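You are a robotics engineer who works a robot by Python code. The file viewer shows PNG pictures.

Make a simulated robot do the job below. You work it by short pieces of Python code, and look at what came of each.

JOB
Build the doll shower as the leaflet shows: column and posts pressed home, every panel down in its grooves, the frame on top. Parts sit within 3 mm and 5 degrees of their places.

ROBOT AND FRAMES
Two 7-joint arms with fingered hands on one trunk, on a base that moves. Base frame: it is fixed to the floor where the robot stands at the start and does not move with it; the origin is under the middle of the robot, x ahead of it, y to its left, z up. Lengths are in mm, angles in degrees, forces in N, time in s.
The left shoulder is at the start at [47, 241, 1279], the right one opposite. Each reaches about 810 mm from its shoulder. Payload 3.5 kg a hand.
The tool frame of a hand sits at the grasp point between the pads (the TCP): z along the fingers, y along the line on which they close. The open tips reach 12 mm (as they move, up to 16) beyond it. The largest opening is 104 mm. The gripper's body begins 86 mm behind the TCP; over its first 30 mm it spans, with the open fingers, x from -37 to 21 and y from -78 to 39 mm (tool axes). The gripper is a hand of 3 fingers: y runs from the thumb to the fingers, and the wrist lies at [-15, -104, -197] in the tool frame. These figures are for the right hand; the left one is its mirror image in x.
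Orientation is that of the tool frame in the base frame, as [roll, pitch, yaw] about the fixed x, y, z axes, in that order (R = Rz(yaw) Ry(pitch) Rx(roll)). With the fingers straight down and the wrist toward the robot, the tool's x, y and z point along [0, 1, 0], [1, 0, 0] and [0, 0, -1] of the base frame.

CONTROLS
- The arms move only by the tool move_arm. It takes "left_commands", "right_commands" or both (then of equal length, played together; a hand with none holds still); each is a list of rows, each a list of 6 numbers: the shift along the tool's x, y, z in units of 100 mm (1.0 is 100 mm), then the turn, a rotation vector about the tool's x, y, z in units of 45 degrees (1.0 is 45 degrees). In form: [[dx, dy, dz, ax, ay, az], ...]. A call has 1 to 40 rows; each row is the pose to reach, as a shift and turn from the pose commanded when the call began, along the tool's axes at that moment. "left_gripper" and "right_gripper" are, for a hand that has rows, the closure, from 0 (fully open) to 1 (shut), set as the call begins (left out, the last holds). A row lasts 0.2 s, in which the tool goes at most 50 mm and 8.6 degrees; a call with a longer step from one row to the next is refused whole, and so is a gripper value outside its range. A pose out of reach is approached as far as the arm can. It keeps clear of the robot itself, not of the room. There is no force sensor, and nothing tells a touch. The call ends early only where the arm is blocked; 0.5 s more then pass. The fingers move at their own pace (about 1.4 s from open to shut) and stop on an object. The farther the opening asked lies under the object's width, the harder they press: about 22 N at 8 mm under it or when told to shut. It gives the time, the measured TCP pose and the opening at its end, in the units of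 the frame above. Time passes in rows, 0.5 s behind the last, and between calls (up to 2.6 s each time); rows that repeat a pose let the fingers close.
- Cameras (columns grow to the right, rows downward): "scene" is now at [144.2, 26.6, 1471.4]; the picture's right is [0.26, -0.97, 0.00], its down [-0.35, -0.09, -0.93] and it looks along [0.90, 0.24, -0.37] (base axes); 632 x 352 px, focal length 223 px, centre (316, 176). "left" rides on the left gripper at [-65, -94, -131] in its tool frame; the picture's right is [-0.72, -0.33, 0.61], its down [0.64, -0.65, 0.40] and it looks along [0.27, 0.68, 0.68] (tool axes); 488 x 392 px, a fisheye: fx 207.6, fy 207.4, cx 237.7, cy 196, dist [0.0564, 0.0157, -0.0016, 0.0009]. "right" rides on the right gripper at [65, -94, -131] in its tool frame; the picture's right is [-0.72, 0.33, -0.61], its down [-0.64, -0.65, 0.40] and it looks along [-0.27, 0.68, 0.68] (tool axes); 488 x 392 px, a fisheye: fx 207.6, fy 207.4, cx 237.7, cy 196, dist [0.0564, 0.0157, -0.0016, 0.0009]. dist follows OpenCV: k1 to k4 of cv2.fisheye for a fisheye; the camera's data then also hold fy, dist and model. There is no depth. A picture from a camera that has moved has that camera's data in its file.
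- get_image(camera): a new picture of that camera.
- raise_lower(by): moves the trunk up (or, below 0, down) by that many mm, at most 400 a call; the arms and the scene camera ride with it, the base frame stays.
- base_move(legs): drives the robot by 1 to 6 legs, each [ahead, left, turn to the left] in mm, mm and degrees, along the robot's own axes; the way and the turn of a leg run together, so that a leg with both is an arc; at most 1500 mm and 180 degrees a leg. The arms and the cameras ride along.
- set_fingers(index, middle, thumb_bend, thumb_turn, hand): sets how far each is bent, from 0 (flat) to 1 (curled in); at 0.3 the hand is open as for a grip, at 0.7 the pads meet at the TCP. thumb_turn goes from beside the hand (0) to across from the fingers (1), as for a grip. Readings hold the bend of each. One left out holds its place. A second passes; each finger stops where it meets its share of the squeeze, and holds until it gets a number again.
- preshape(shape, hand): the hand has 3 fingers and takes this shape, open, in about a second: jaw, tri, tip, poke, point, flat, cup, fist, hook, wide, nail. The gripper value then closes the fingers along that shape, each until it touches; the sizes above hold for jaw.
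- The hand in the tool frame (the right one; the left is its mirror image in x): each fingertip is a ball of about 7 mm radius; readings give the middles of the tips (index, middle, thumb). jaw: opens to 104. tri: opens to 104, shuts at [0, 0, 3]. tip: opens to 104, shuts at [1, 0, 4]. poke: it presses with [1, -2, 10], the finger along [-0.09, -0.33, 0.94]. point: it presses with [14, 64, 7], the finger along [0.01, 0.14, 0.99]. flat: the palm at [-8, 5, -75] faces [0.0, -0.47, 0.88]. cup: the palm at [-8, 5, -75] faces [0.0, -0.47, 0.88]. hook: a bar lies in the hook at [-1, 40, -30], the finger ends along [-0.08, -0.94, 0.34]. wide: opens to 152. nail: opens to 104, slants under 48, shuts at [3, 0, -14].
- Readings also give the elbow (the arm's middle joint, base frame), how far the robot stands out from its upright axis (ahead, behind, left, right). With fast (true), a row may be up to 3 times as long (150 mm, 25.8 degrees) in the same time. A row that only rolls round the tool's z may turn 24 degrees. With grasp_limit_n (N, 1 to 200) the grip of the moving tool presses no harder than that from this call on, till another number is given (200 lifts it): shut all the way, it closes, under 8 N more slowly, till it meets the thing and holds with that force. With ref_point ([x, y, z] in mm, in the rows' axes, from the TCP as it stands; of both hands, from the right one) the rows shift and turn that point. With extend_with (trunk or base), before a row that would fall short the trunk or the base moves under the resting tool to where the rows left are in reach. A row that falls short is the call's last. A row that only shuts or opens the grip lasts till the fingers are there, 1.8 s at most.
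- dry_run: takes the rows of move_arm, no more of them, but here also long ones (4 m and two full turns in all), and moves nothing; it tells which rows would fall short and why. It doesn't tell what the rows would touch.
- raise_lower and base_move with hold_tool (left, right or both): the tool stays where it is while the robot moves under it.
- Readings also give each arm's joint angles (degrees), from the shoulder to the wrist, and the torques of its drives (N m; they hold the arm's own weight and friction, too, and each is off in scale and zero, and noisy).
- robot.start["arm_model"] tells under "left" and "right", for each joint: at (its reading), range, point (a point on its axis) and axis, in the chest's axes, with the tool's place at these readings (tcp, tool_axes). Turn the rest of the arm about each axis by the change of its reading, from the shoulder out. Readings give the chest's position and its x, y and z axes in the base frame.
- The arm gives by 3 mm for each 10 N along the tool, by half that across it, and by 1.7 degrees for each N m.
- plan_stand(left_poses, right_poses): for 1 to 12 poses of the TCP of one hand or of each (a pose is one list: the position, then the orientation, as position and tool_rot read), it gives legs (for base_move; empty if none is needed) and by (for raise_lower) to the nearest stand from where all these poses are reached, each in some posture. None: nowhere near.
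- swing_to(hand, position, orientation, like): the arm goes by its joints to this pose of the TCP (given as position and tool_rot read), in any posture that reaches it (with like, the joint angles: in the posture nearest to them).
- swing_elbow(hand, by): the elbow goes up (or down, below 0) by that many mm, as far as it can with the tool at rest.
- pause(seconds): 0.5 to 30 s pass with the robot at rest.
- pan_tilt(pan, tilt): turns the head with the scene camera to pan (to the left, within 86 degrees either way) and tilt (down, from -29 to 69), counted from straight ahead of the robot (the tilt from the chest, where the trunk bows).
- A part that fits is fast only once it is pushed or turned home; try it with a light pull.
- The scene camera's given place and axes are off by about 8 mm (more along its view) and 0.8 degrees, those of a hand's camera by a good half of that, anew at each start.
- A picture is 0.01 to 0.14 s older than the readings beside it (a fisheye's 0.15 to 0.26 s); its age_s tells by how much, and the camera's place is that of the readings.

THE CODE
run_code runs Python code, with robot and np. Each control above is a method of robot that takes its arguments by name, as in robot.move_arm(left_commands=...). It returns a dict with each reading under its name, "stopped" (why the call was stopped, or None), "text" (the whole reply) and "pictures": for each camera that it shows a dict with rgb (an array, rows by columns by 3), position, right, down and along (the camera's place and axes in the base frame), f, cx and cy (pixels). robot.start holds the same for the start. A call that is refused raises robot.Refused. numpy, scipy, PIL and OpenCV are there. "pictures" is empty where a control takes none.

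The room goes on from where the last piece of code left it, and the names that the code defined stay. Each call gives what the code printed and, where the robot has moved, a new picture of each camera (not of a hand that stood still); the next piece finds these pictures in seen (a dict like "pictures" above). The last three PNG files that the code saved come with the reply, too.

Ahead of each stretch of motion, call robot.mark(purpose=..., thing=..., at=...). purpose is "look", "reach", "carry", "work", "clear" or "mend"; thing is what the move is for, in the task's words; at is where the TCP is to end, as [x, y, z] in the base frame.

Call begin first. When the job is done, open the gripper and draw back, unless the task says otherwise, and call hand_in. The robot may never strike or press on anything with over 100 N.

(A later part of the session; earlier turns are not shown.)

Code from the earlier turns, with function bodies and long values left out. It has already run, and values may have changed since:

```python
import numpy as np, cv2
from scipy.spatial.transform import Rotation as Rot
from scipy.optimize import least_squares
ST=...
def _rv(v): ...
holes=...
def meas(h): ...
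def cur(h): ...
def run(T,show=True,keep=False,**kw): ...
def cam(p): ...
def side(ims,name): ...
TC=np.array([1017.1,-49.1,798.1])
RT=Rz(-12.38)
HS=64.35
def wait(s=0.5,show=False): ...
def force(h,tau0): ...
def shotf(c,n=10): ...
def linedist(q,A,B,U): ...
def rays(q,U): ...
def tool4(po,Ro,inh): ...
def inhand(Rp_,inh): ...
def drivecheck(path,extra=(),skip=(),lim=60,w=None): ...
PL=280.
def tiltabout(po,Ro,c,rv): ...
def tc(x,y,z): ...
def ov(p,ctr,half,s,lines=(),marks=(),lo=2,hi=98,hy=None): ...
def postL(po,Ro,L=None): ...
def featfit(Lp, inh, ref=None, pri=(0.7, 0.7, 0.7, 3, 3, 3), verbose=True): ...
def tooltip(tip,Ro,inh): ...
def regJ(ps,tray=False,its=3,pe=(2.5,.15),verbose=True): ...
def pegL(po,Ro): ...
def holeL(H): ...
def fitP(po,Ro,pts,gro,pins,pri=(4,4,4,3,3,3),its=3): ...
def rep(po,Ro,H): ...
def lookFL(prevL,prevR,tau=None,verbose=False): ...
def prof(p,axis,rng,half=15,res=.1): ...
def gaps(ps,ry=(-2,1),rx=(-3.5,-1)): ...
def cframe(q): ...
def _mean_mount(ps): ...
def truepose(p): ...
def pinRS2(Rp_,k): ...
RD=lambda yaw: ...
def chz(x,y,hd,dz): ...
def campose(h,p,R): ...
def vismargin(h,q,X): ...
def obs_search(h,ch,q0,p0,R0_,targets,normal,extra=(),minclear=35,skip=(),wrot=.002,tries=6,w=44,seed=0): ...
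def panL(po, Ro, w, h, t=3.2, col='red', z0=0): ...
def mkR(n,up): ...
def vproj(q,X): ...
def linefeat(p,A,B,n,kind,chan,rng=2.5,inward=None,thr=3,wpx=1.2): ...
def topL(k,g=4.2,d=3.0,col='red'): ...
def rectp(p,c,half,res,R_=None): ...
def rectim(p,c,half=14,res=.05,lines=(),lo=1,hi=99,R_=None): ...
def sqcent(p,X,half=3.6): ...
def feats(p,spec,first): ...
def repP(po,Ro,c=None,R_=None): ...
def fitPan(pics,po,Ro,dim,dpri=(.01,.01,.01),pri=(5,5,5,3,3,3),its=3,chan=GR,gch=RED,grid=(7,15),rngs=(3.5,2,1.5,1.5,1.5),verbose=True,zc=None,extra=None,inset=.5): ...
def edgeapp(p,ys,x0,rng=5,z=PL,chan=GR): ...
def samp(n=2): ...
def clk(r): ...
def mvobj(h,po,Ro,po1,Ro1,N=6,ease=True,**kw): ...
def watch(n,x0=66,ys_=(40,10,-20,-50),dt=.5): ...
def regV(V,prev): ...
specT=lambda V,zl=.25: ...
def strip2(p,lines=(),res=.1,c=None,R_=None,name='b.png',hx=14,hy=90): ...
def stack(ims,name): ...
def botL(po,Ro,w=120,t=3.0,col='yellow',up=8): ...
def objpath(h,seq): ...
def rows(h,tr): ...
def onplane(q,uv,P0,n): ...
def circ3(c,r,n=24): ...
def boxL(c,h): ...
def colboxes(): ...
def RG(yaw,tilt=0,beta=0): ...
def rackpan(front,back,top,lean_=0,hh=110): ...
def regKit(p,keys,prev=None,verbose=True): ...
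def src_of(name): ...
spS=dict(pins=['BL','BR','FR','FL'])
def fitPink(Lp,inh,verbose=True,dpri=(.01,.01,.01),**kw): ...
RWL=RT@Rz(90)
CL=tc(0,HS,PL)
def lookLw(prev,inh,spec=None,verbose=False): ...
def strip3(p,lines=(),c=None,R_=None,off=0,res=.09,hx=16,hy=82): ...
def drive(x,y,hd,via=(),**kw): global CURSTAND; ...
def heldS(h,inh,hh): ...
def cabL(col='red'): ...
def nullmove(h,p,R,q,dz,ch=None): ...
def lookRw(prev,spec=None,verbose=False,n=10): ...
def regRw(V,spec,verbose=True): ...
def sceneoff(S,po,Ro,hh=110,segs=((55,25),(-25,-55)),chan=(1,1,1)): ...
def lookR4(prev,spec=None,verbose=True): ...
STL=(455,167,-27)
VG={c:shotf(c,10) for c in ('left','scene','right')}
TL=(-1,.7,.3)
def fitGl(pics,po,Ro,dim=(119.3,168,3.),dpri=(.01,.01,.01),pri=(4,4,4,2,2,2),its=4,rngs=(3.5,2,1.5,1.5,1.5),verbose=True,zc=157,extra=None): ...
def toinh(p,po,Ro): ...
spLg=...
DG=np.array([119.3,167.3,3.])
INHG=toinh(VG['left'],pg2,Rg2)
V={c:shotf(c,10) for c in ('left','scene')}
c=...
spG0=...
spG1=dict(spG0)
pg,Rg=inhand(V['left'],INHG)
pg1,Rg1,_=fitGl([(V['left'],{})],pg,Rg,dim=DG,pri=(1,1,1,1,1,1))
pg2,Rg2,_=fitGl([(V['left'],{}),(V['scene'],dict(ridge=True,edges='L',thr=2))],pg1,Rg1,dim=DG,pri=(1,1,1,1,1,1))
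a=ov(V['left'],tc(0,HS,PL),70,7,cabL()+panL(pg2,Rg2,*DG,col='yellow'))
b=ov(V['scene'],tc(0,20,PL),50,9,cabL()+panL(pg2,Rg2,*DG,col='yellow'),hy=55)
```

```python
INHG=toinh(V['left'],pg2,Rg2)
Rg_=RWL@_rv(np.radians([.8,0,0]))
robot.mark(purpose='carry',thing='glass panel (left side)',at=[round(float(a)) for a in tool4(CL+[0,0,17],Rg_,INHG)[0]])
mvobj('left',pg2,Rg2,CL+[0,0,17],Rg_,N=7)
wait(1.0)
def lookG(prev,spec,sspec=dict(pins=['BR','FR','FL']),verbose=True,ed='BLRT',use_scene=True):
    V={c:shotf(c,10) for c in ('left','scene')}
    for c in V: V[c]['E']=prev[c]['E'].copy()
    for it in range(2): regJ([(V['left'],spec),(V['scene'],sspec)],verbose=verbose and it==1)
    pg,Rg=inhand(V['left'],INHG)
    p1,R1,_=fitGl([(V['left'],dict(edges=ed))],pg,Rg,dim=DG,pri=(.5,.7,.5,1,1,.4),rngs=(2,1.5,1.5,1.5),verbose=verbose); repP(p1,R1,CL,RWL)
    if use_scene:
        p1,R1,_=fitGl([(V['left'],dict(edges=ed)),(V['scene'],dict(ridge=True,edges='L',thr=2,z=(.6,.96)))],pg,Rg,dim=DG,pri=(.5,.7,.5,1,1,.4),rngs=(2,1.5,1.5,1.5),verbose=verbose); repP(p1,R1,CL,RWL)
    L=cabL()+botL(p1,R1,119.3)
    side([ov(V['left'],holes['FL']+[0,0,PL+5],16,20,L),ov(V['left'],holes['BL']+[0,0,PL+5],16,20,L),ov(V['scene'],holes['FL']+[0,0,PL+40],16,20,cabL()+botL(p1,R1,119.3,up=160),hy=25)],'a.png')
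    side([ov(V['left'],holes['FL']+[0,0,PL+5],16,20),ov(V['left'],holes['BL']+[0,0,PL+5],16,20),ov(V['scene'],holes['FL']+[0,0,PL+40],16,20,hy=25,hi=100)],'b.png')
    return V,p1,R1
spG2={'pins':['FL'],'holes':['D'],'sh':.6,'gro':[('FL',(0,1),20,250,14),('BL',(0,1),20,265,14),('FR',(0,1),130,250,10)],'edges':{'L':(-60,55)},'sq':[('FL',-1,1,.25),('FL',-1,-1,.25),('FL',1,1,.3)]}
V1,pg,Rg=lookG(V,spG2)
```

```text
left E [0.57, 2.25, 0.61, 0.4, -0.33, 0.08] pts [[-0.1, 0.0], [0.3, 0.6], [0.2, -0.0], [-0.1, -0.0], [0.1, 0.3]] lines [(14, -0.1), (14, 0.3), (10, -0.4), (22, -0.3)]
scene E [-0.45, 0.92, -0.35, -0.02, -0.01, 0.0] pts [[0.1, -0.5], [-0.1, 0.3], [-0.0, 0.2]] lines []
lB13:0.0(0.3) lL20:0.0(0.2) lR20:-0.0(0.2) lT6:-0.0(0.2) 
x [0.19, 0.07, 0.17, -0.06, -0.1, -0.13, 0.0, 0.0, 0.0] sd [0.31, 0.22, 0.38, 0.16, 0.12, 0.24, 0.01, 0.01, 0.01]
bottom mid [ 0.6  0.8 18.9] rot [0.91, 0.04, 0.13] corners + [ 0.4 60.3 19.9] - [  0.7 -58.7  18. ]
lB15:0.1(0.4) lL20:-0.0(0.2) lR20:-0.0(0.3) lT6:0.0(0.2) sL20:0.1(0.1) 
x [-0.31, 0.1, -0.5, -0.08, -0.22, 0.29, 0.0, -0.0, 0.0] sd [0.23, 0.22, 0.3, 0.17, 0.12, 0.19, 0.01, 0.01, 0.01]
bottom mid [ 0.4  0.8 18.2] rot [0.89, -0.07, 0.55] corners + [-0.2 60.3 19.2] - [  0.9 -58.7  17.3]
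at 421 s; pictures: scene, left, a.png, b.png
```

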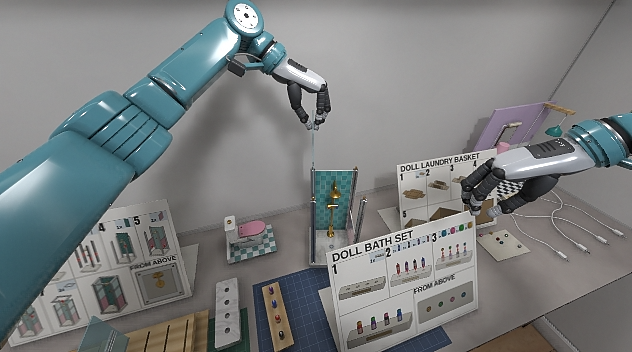

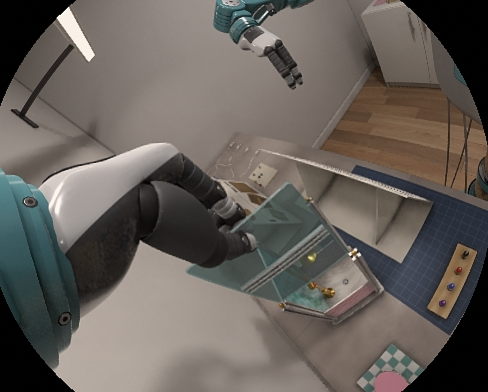

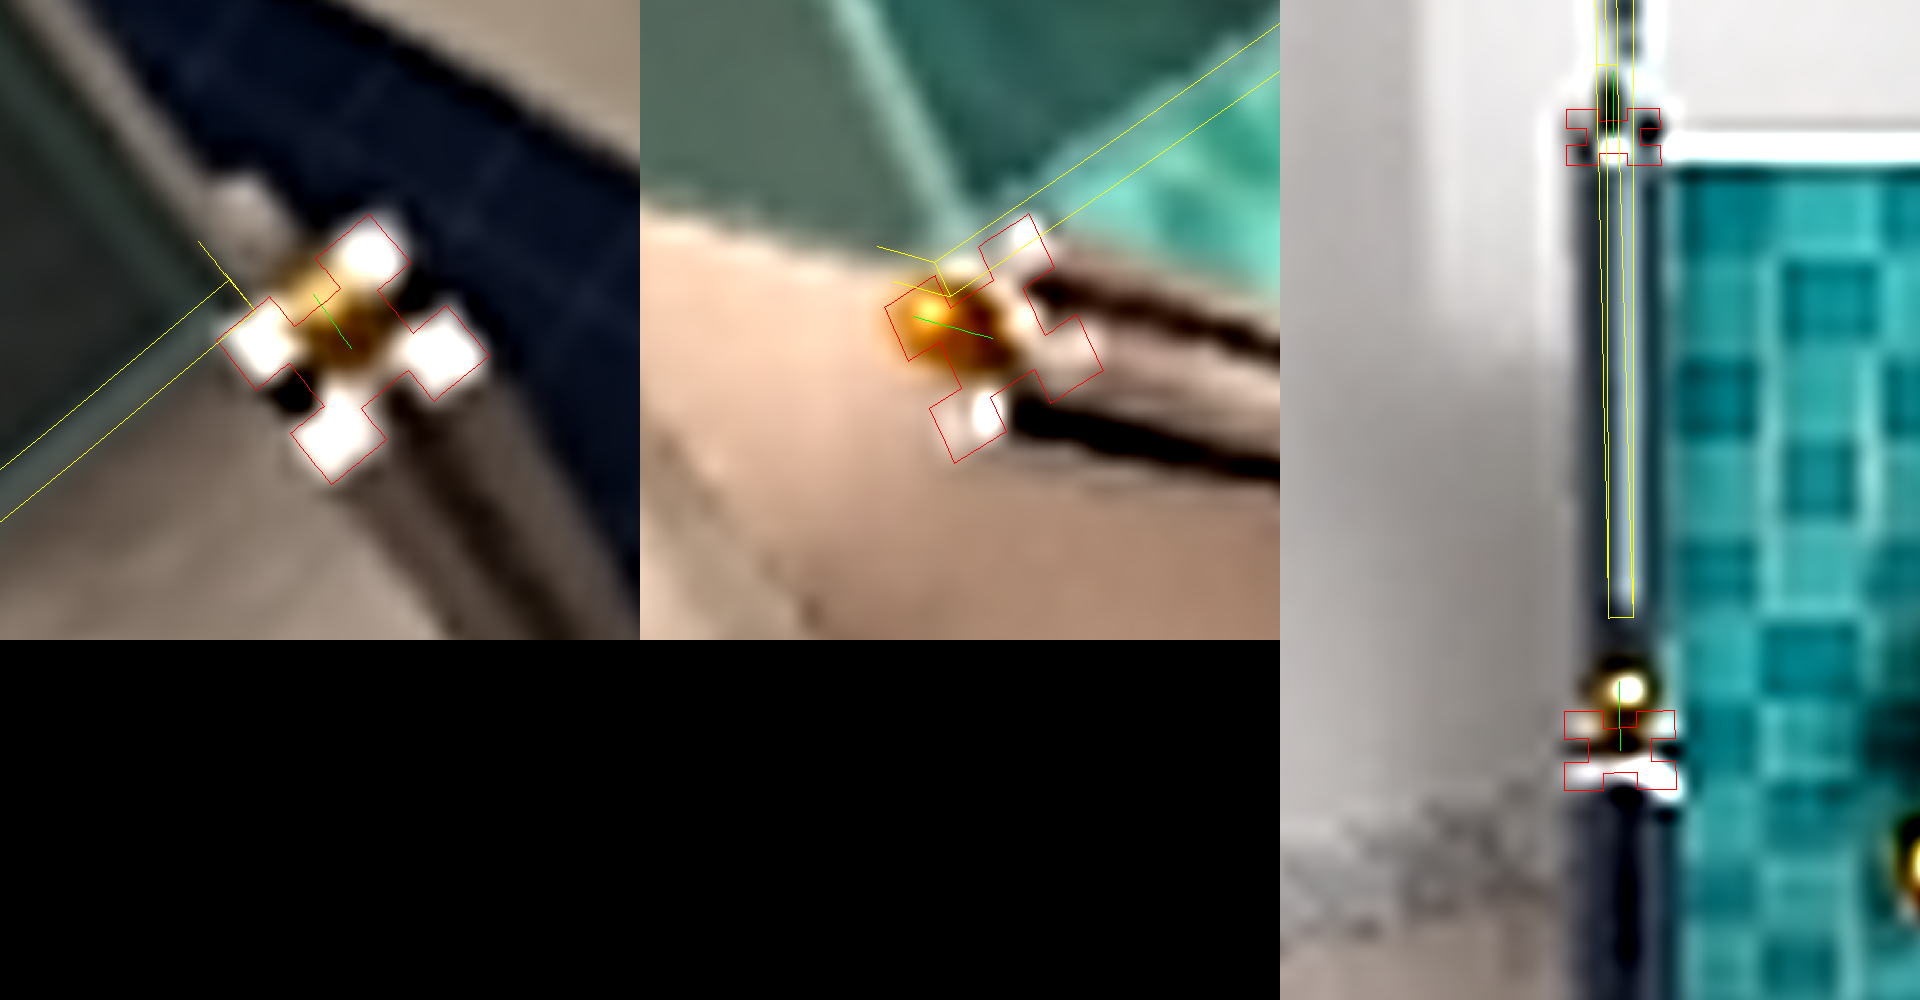

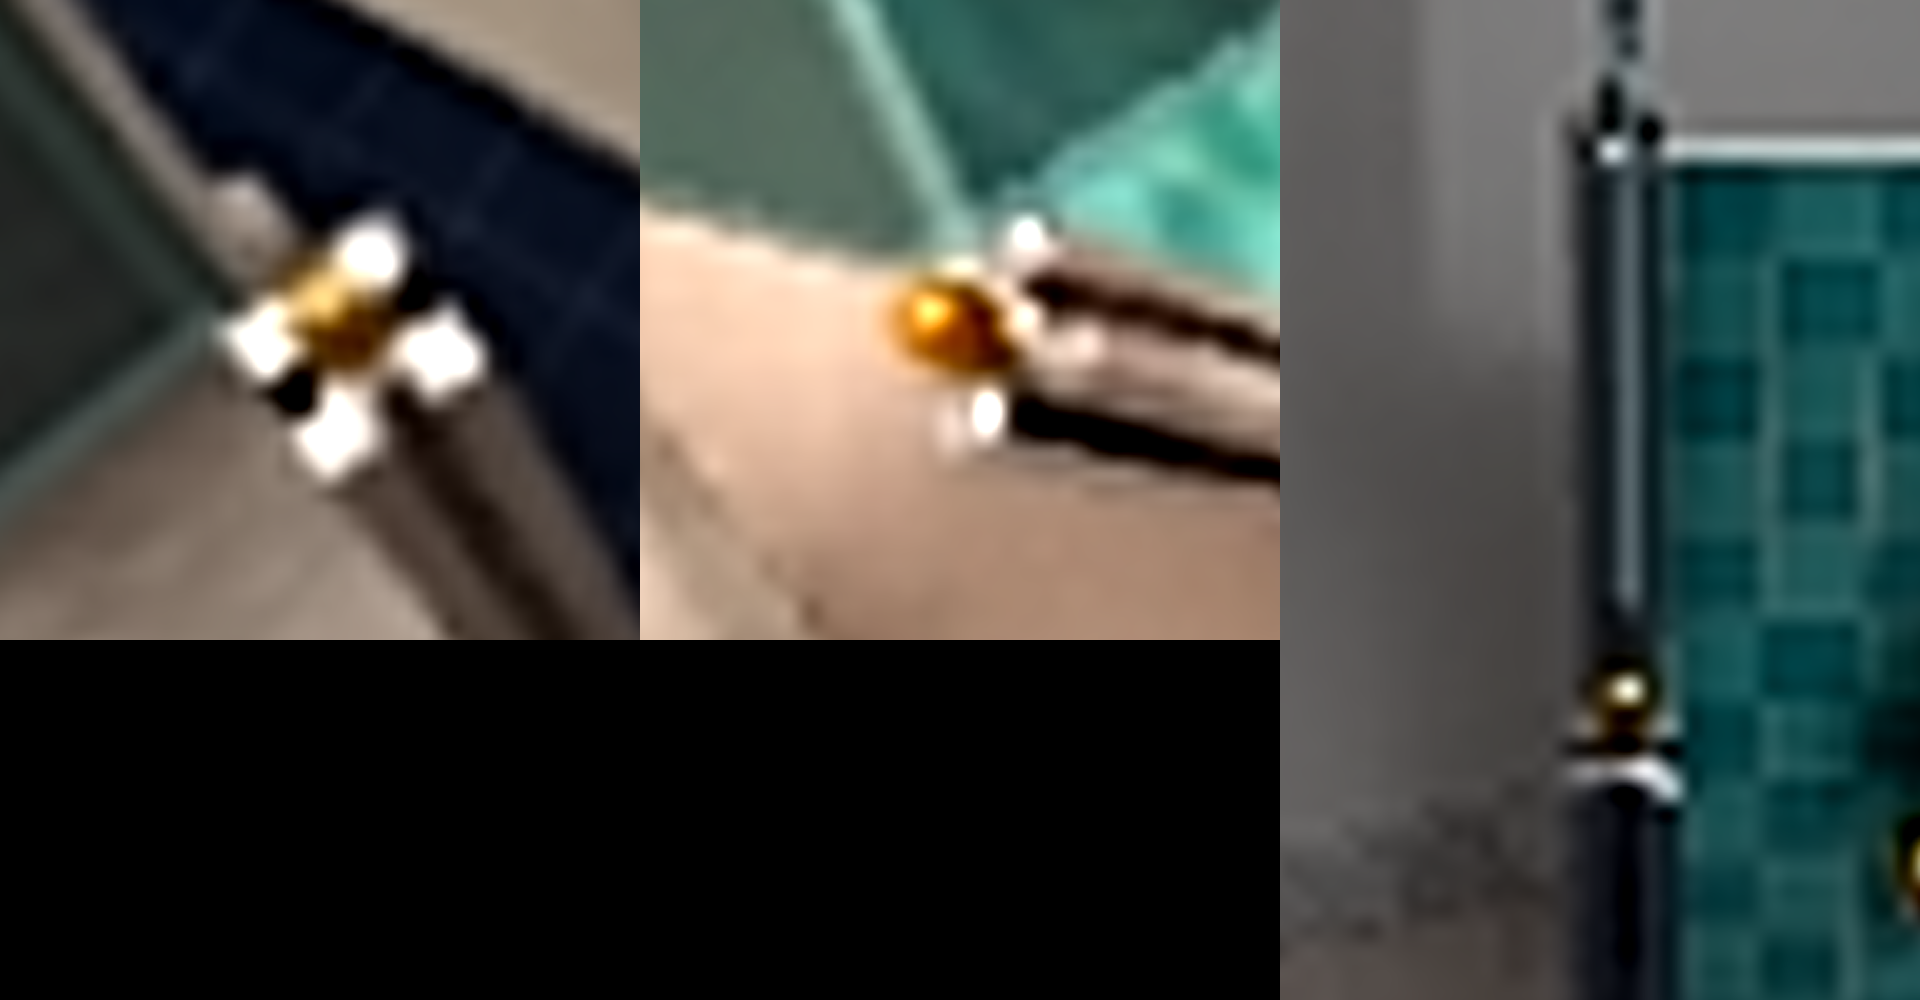

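```python
spG3=dict(spG2); spG3['pins']=['FL','BL']; spG3['gro']=spG2['gro'][:2]+[('BL',(-1,0),150,265,10)]
for it in range(2): regJ([(V1['left'],spG3)],verbose=it==1)
pa,Ra=inhand(V1['left'],INHG)
pg,Rg,_=fitGl([(V1['left'],{}),(V1['scene'],dict(ridge=True,edges='L',thr=2,z=(.6,.96)))],pa,Ra,dim=DG,pri=(.5,.7,.5,1,1,.4),rngs=(2,1.5,1.5,1.5)); repP(pg,Rg,CL,RWL)
INHG=toinh(V1['left'],pg,Rg)
mvobj('left',pg,Rg,CL+[0,0,3.5],Rg_,N=5)
wait(1.0)
V2,pg,Rg=lookG(V1,spG3)
```

```text
left E [1.4, 1.9, 0.77, 0.27, -0.48, 0.05] pts [[-0.1, 0.0], [-0.0, -0.1], [0.5, 0.5], [0.2, -0.0], [-0.0, -0.0], [0.1, 0.3]] lines [(14, -0.2), (14, 0.2), (10, 0.0), (22, -0.3)]
lB15:0.0(0.4) lL20:-0.0(0.2) lR20:-0.0(0.3) lT6:0.0(0.2) sL20:0.1(0.1) 
x [-0.25, 0.1, -0.41, -0.07, -0.21, 0.24, 0.0, -0.0, 0.0] sd [0.23, 0.22, 0.29, 0.17, 0.12, 0.18, 0.01, 0.01, 0.01]
bottom mid [ 0.4  0.8 18. ] rot [0.8, -0.05, 0.67] corners + [-0.3 60.3 18.8] - [  1.1 -58.7  17.2]
left E [0.38, 3.92, 1.38, 0.38, -0.48, 0.04] pts [[0.0, 0.0], [-0.1, -0.2], [0.6, 0.5], [0.2, -0.0], [-0.0, 0.0], [0.0, 0.4]] lines [(14, -0.2), (14, 0.2), (10, 0.1), (22, -0.2)]
scene E [-0.46, 0.75, -0.29, -0.01, -0.01, 0.01] pts [[0.1, -0.4], [-0.1, 0.4], [-0.0, 0.0]] lines []
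lB14:0.1(0.2) lL18:0.0(0.3) lR20:-0.1(0.2) lT6:-0.0(0.1) 
x [0.18, -0.01, 0.36, -0.1, 0.17, -0.21, 0.0, 0.0, 0.0] sd [0.34, 0.22, 0.43, 0.18, 0.12, 0.26, 0.01, 0.01, 0.01]
bottom mid [-0.3 -0.7  4.1] rot [0.72, 0.17, -0.58] corners + [ 0.3 58.8  4.8] - [ -0.9 -60.2   3.3]
lB14:0.1(0.3) lL19:0.0(0.4) lR20:-0.1(0.3) lT6:0.0(0.2) sL20:0.1(0.0) 
x [-0.24, 0.0, -0.2, -0.09, 0.09, 0.13, 0.0, 0.0, 0.0] sd [0.23, 0.22, 0.27, 0.18, 0.12, 0.18, 0.01, 0.01, 0.01]
bottom mid [-0.5 -0.6  3.5] rot [0.73, 0.09, -0.24] corners + [-0.2 58.8  4.3] - [ -0.7 -60.1   2.8]
at 424 s; pictures: scene, left, a.png, b.png
```

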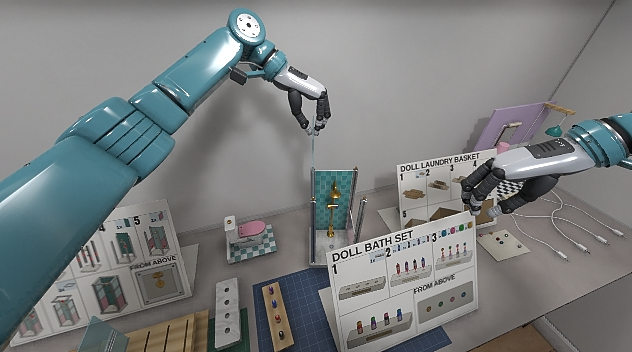

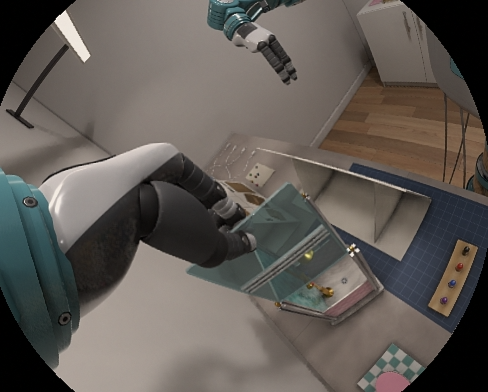

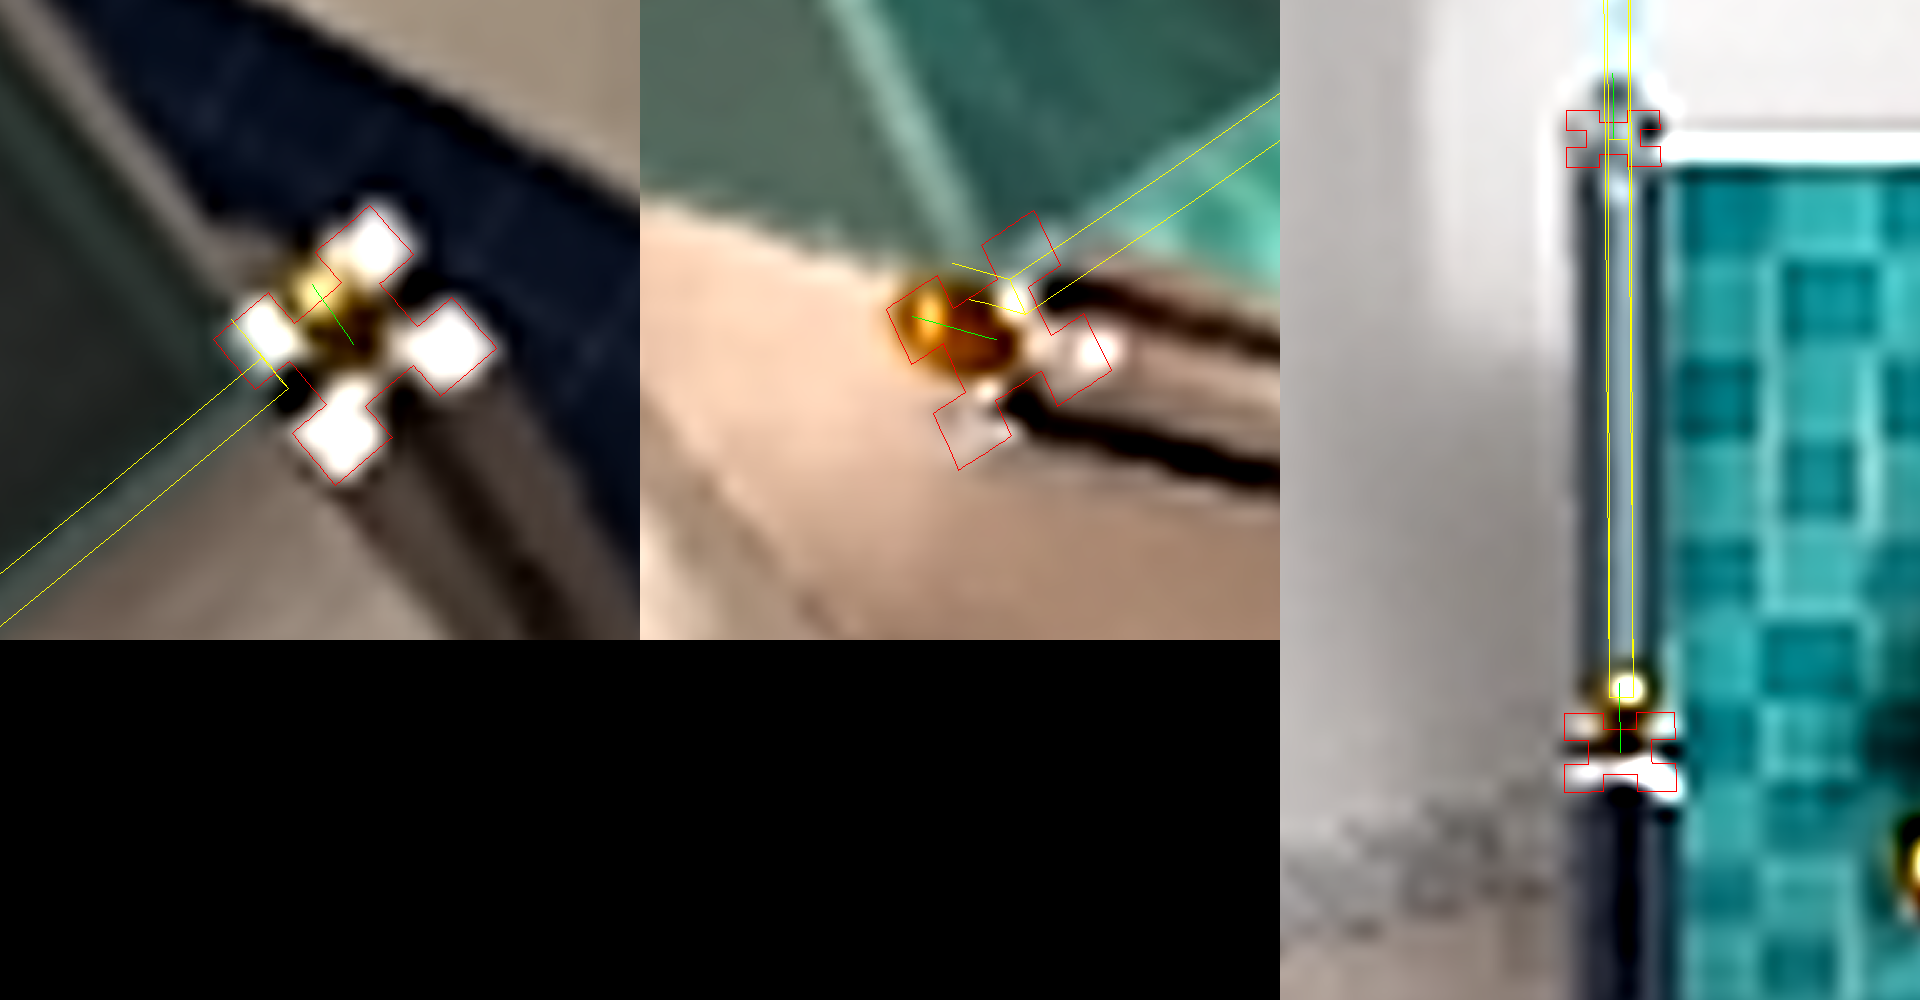

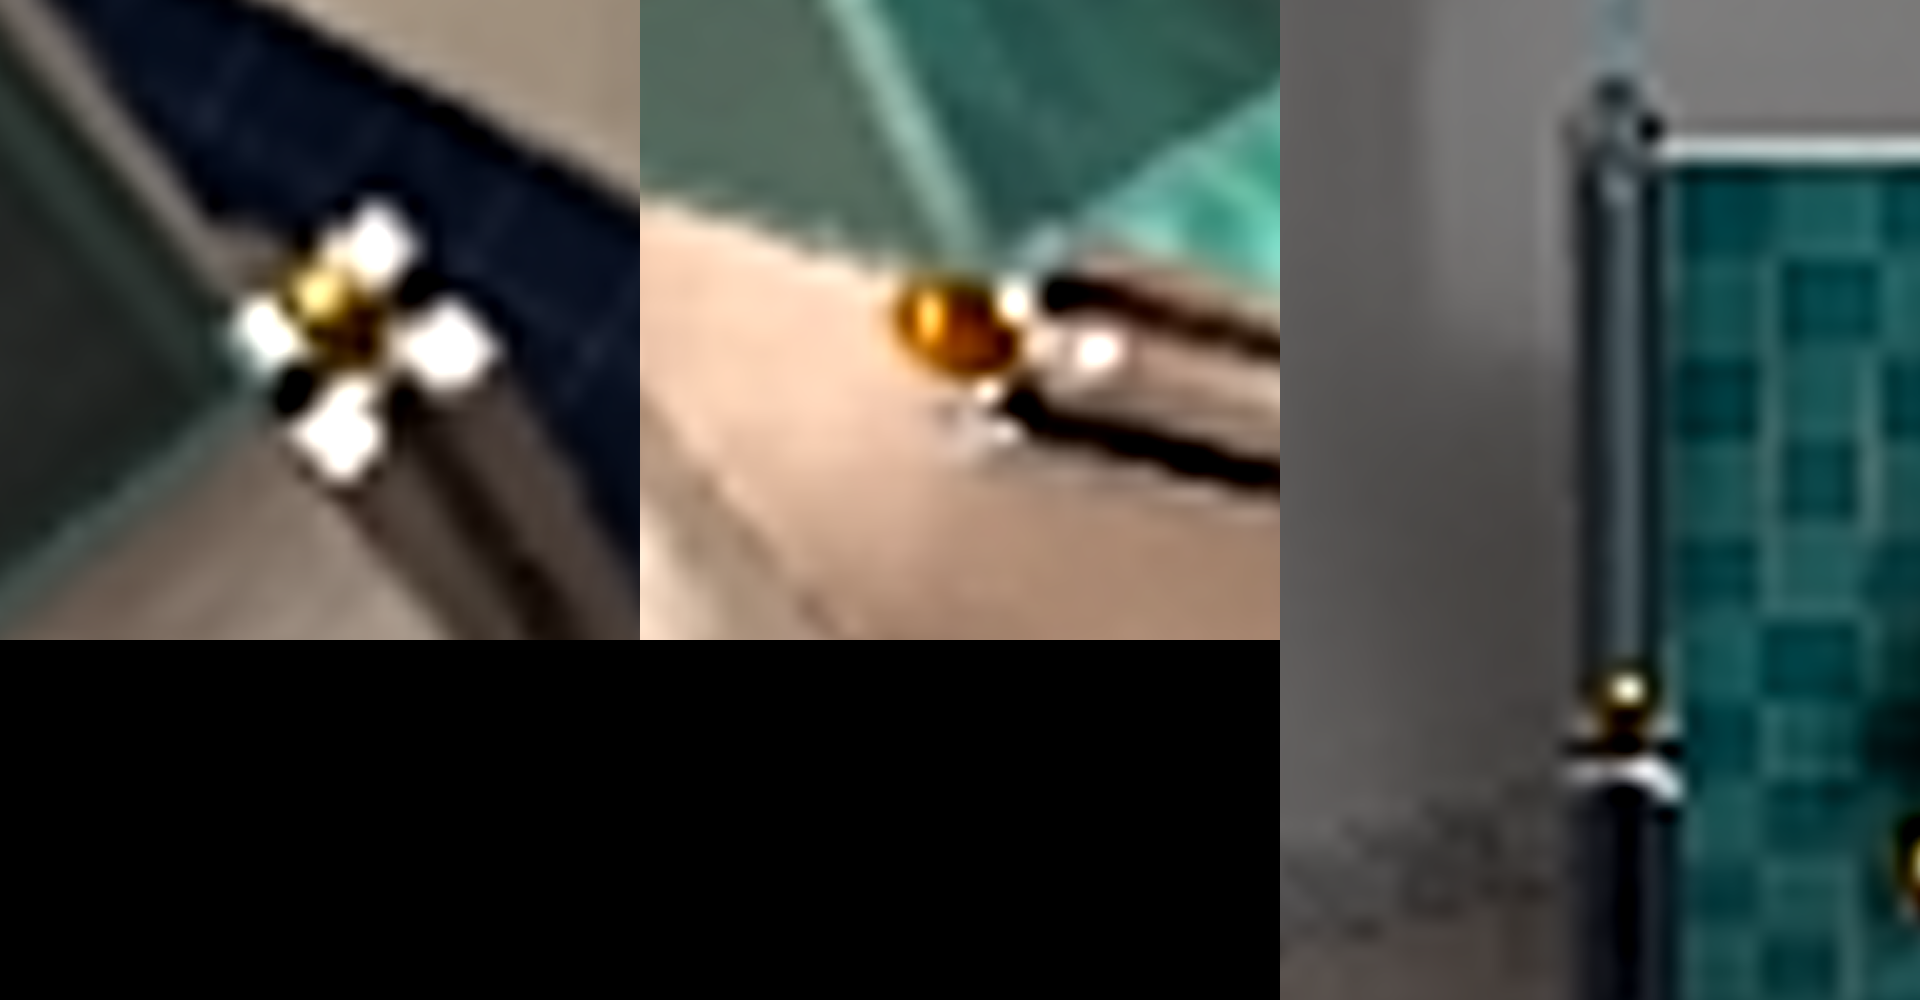

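```python
tauL=np.array(ST['left_joint torques']); m0=meas('left')
robot.mark(purpose='work',thing='glass panel (left side)',at=[round(float(a)) for a in cur('left')[0]-[0,0,10]])
Rg2_=RWL@_rv(np.radians([.75,.05,0]))
run({'left':objpath('left',[(pg,Rg,0),(CL+RWL@[0,-.2,2.0],Rg2_,2),(CL+RWL@[0,-.2,-6.5],Rg2_,4)])},keep=True,show=False)
wait(0.6); print(RWL.T@(meas('left')[0]-m0[0]),'F',force('left',tauL))
V3,pg,Rg=lookG(V2,spG3,verbose=False); print(toinh(V3['left'],pg,Rg)[0],INHG[0])
```

```text
[ 1.4  3.  -8.6] F [ 2.1 -0.1 -4.9]
bottom mid [ -7.6 -11.4 -22.3] rot [-3.67, -0.09, -0.3] corners + [ -7.3  48.  -26.1] - [ -7.9 -70.8 -18.5]
bottom mid [ -7.6 -11.4 -22.3] rot [-3.67, -0.09, -0.3] corners + [ -7.3  48.  -26.1] - [ -7.9 -70.8 -18.5]
[ 12.9 -23.2 154.3] [  1.3 -23.5 156. ]
at 426 s; pictures: scene, left, a.png, b.png
```

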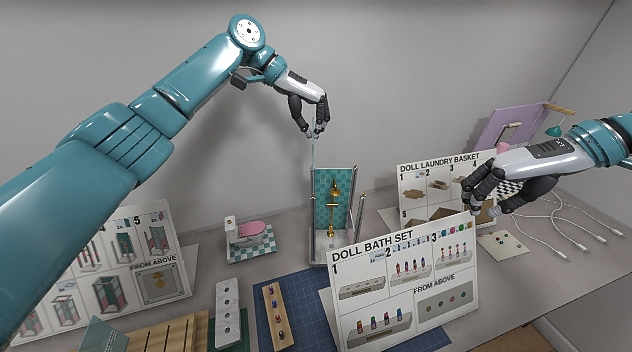

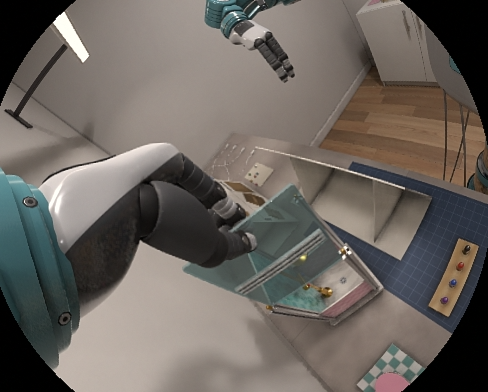

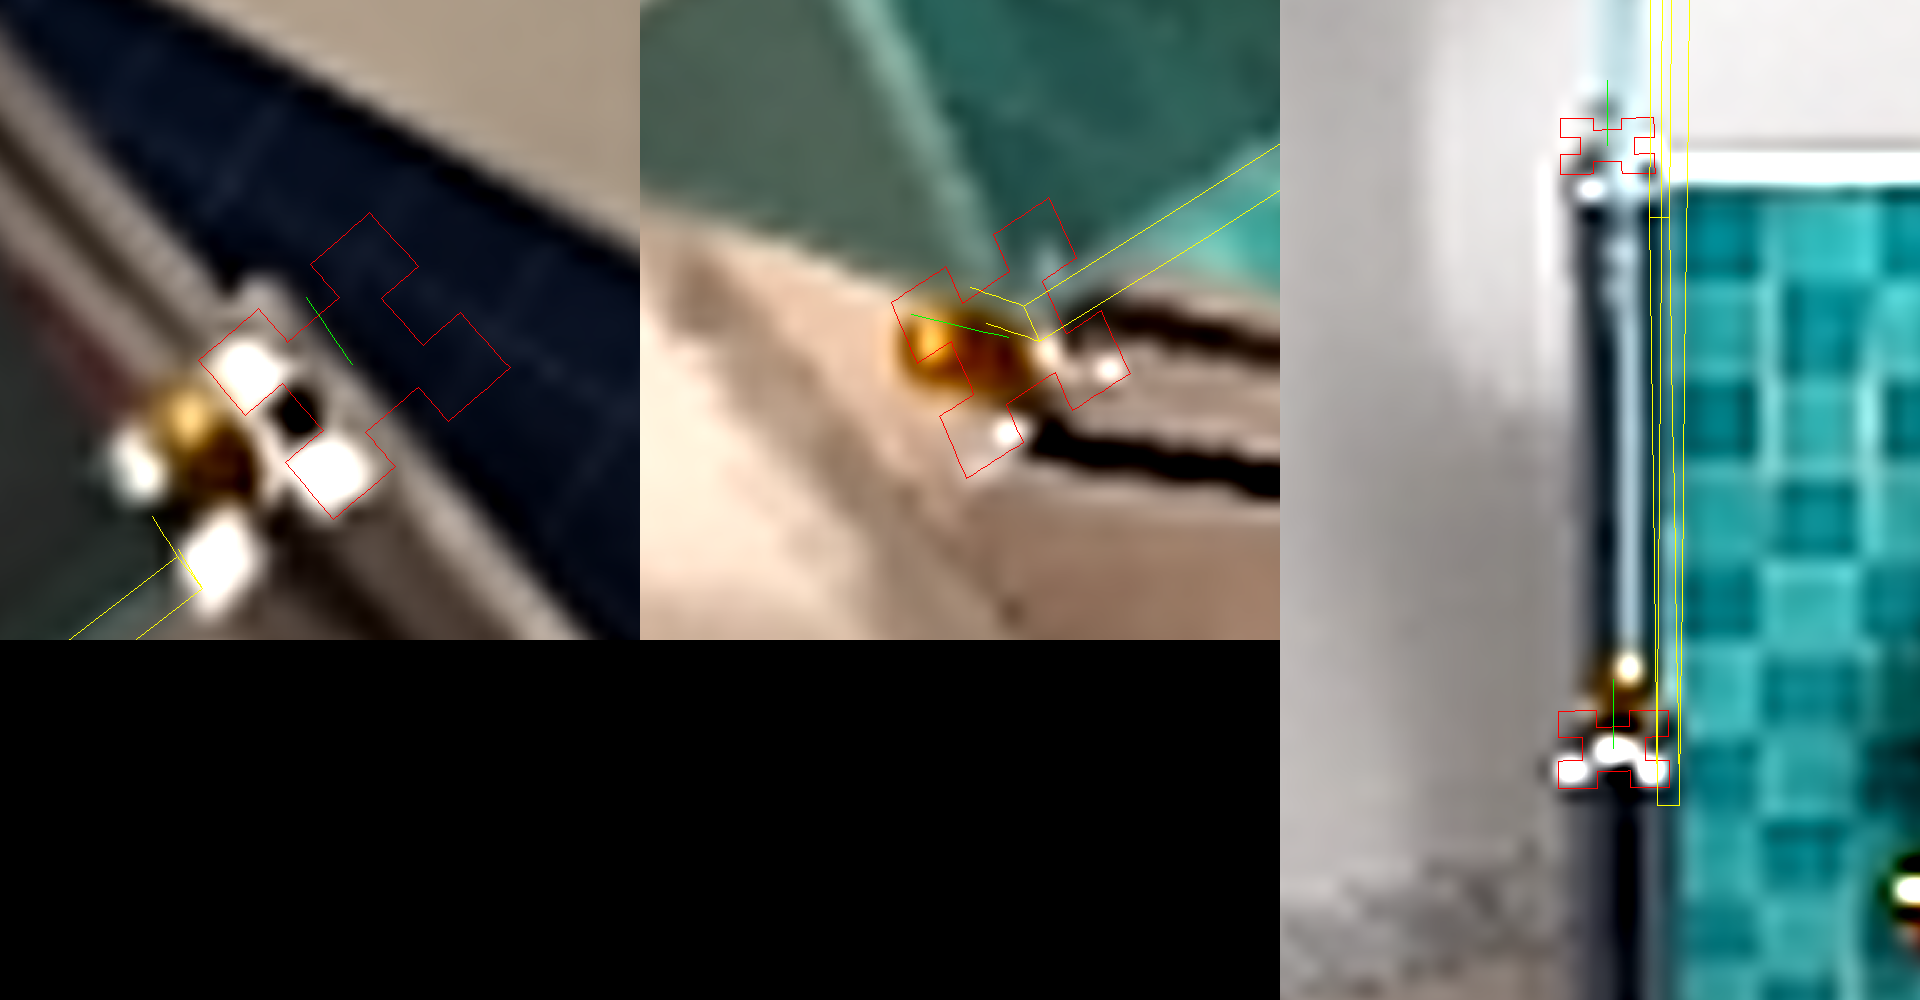

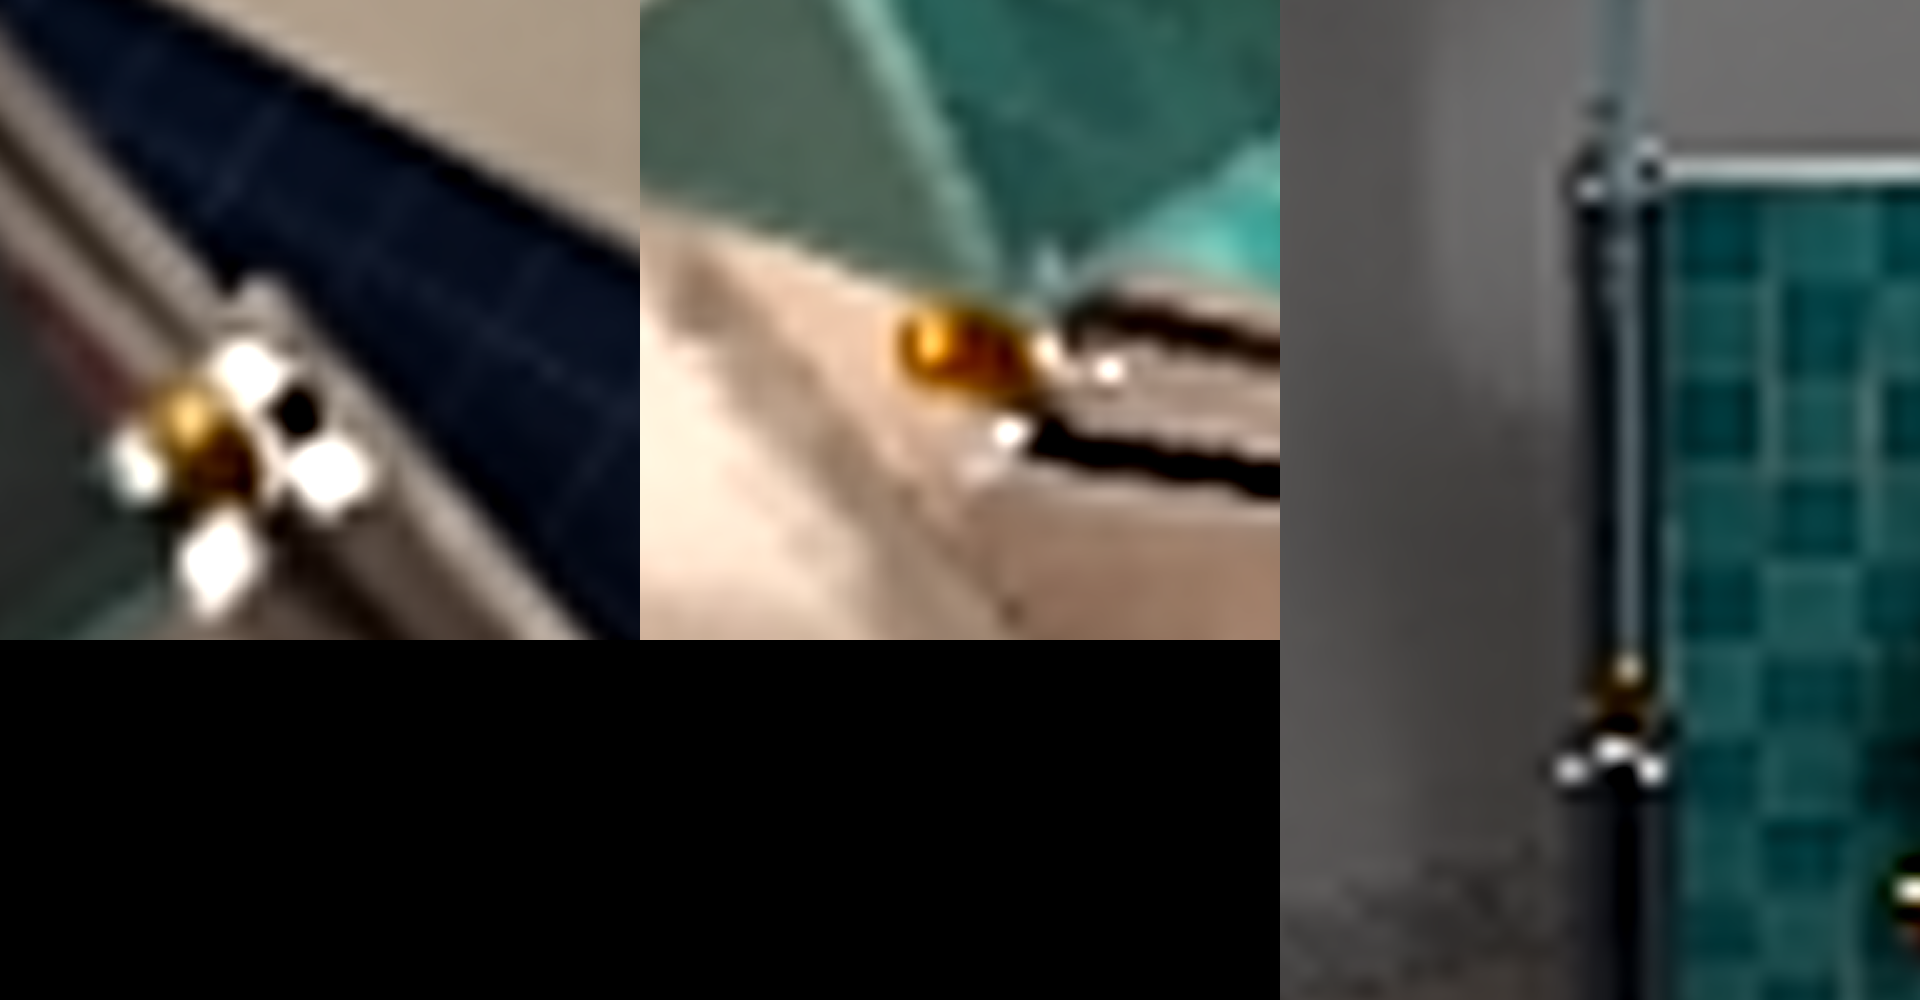

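```python
Lp=V3['left']; Lp['E']=V2['left']['E'].copy()
pa,Ra=inhand(V2['left'],INHG)
pV2,RV2,_=fitGl([(V2['left'],{}),(V2['scene'],dict(ridge=True,edges='L',thr=2,z=(.6,.96)))],pa,Ra,dim=DG,pri=(.5,.7,.5,1,1,.4),rngs=(2,1.5,1.5,1.5),verbose=False)
inh_old=toinh(V2['left'],pV2,RV2)
pa,Ra=inhand(Lp,inh_old); pa,Ra=tiltabout(pa,Ra,pa+Ra@[0,0,157],Ra@np.radians([-4.4,0,0])) if False else (pa+Ra@[0,0,157]-(Ra@_rv(np.radians([-4.4,0,0])))@[0,0,157],Ra@_rv(np.radians([-4.4,0,0])))
pn,Rn,_=fitGl([(Lp,{})],pa,Ra,dim=DG,pri=(.5,2,2,2,1,.5),rngs=(3,2,1.5,1.5)); repP(pn,Rn,CL,RWL)
inh_new=toinh(Lp,pn,Rn); print(inh_new[0],inh_old[0],np.degrees(Rot.from_matrix(inh_old[1].T@inh_new[1]).as_rotvec()))
pt,Rt_=tool4(CL+RWL@[0,-.2,-6.5],Rg2_,inh_old); pu,Ru=pt+Rt_@inh_new[0],Rt_@inh_new[1]; repP(pu,Ru,CL,RWL)
a=ov(Lp,(290,260),100,9,panL(pn,Rn,*DG,col='yellow')+cabL(),hy=80); a.save('a.png')
V3['scene']['E']=V2['scene']['E'].copy()
side([ov(V2['scene'],tc(0,0,140),45,10,cabL(),hy=65),ov(V3['scene'],tc(0,0,140),45,10,cabL(),hy=65)],'b.png')
```

```text
lB14:0.0(0.3) lL18:0.0(0.3) lR20:-0.1(0.2) lT7:-0.1(0.1) 
x [0.73, 0.45, 1.66, 0.01, 0.32, 0.05, 0.0, 0.0, 0.0] sd [0.51, 0.23, 0.67, 0.18, 0.16, 0.34, 0.01, 0.01, 0.01]
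bottom mid [ -1.1 -12.6  -2.8] rot [-3.92, 0.59, -0.22] corners + [-0.9 46.7 -6.8] - [ -1.3 -72.    1.3]
[ 13.  -23.3 154. ] [  1.6 -23.  156.3] [-4.4  0.3  0. ]
bottom mid [ -0.2 -11.7  -4.6] rot [-3.64, 0.37, 0.04] corners + [-0.2 47.7 -8.3] - [ -0.1 -71.1  -0.8]
at 426 s; pictures: a.png, b.png
```

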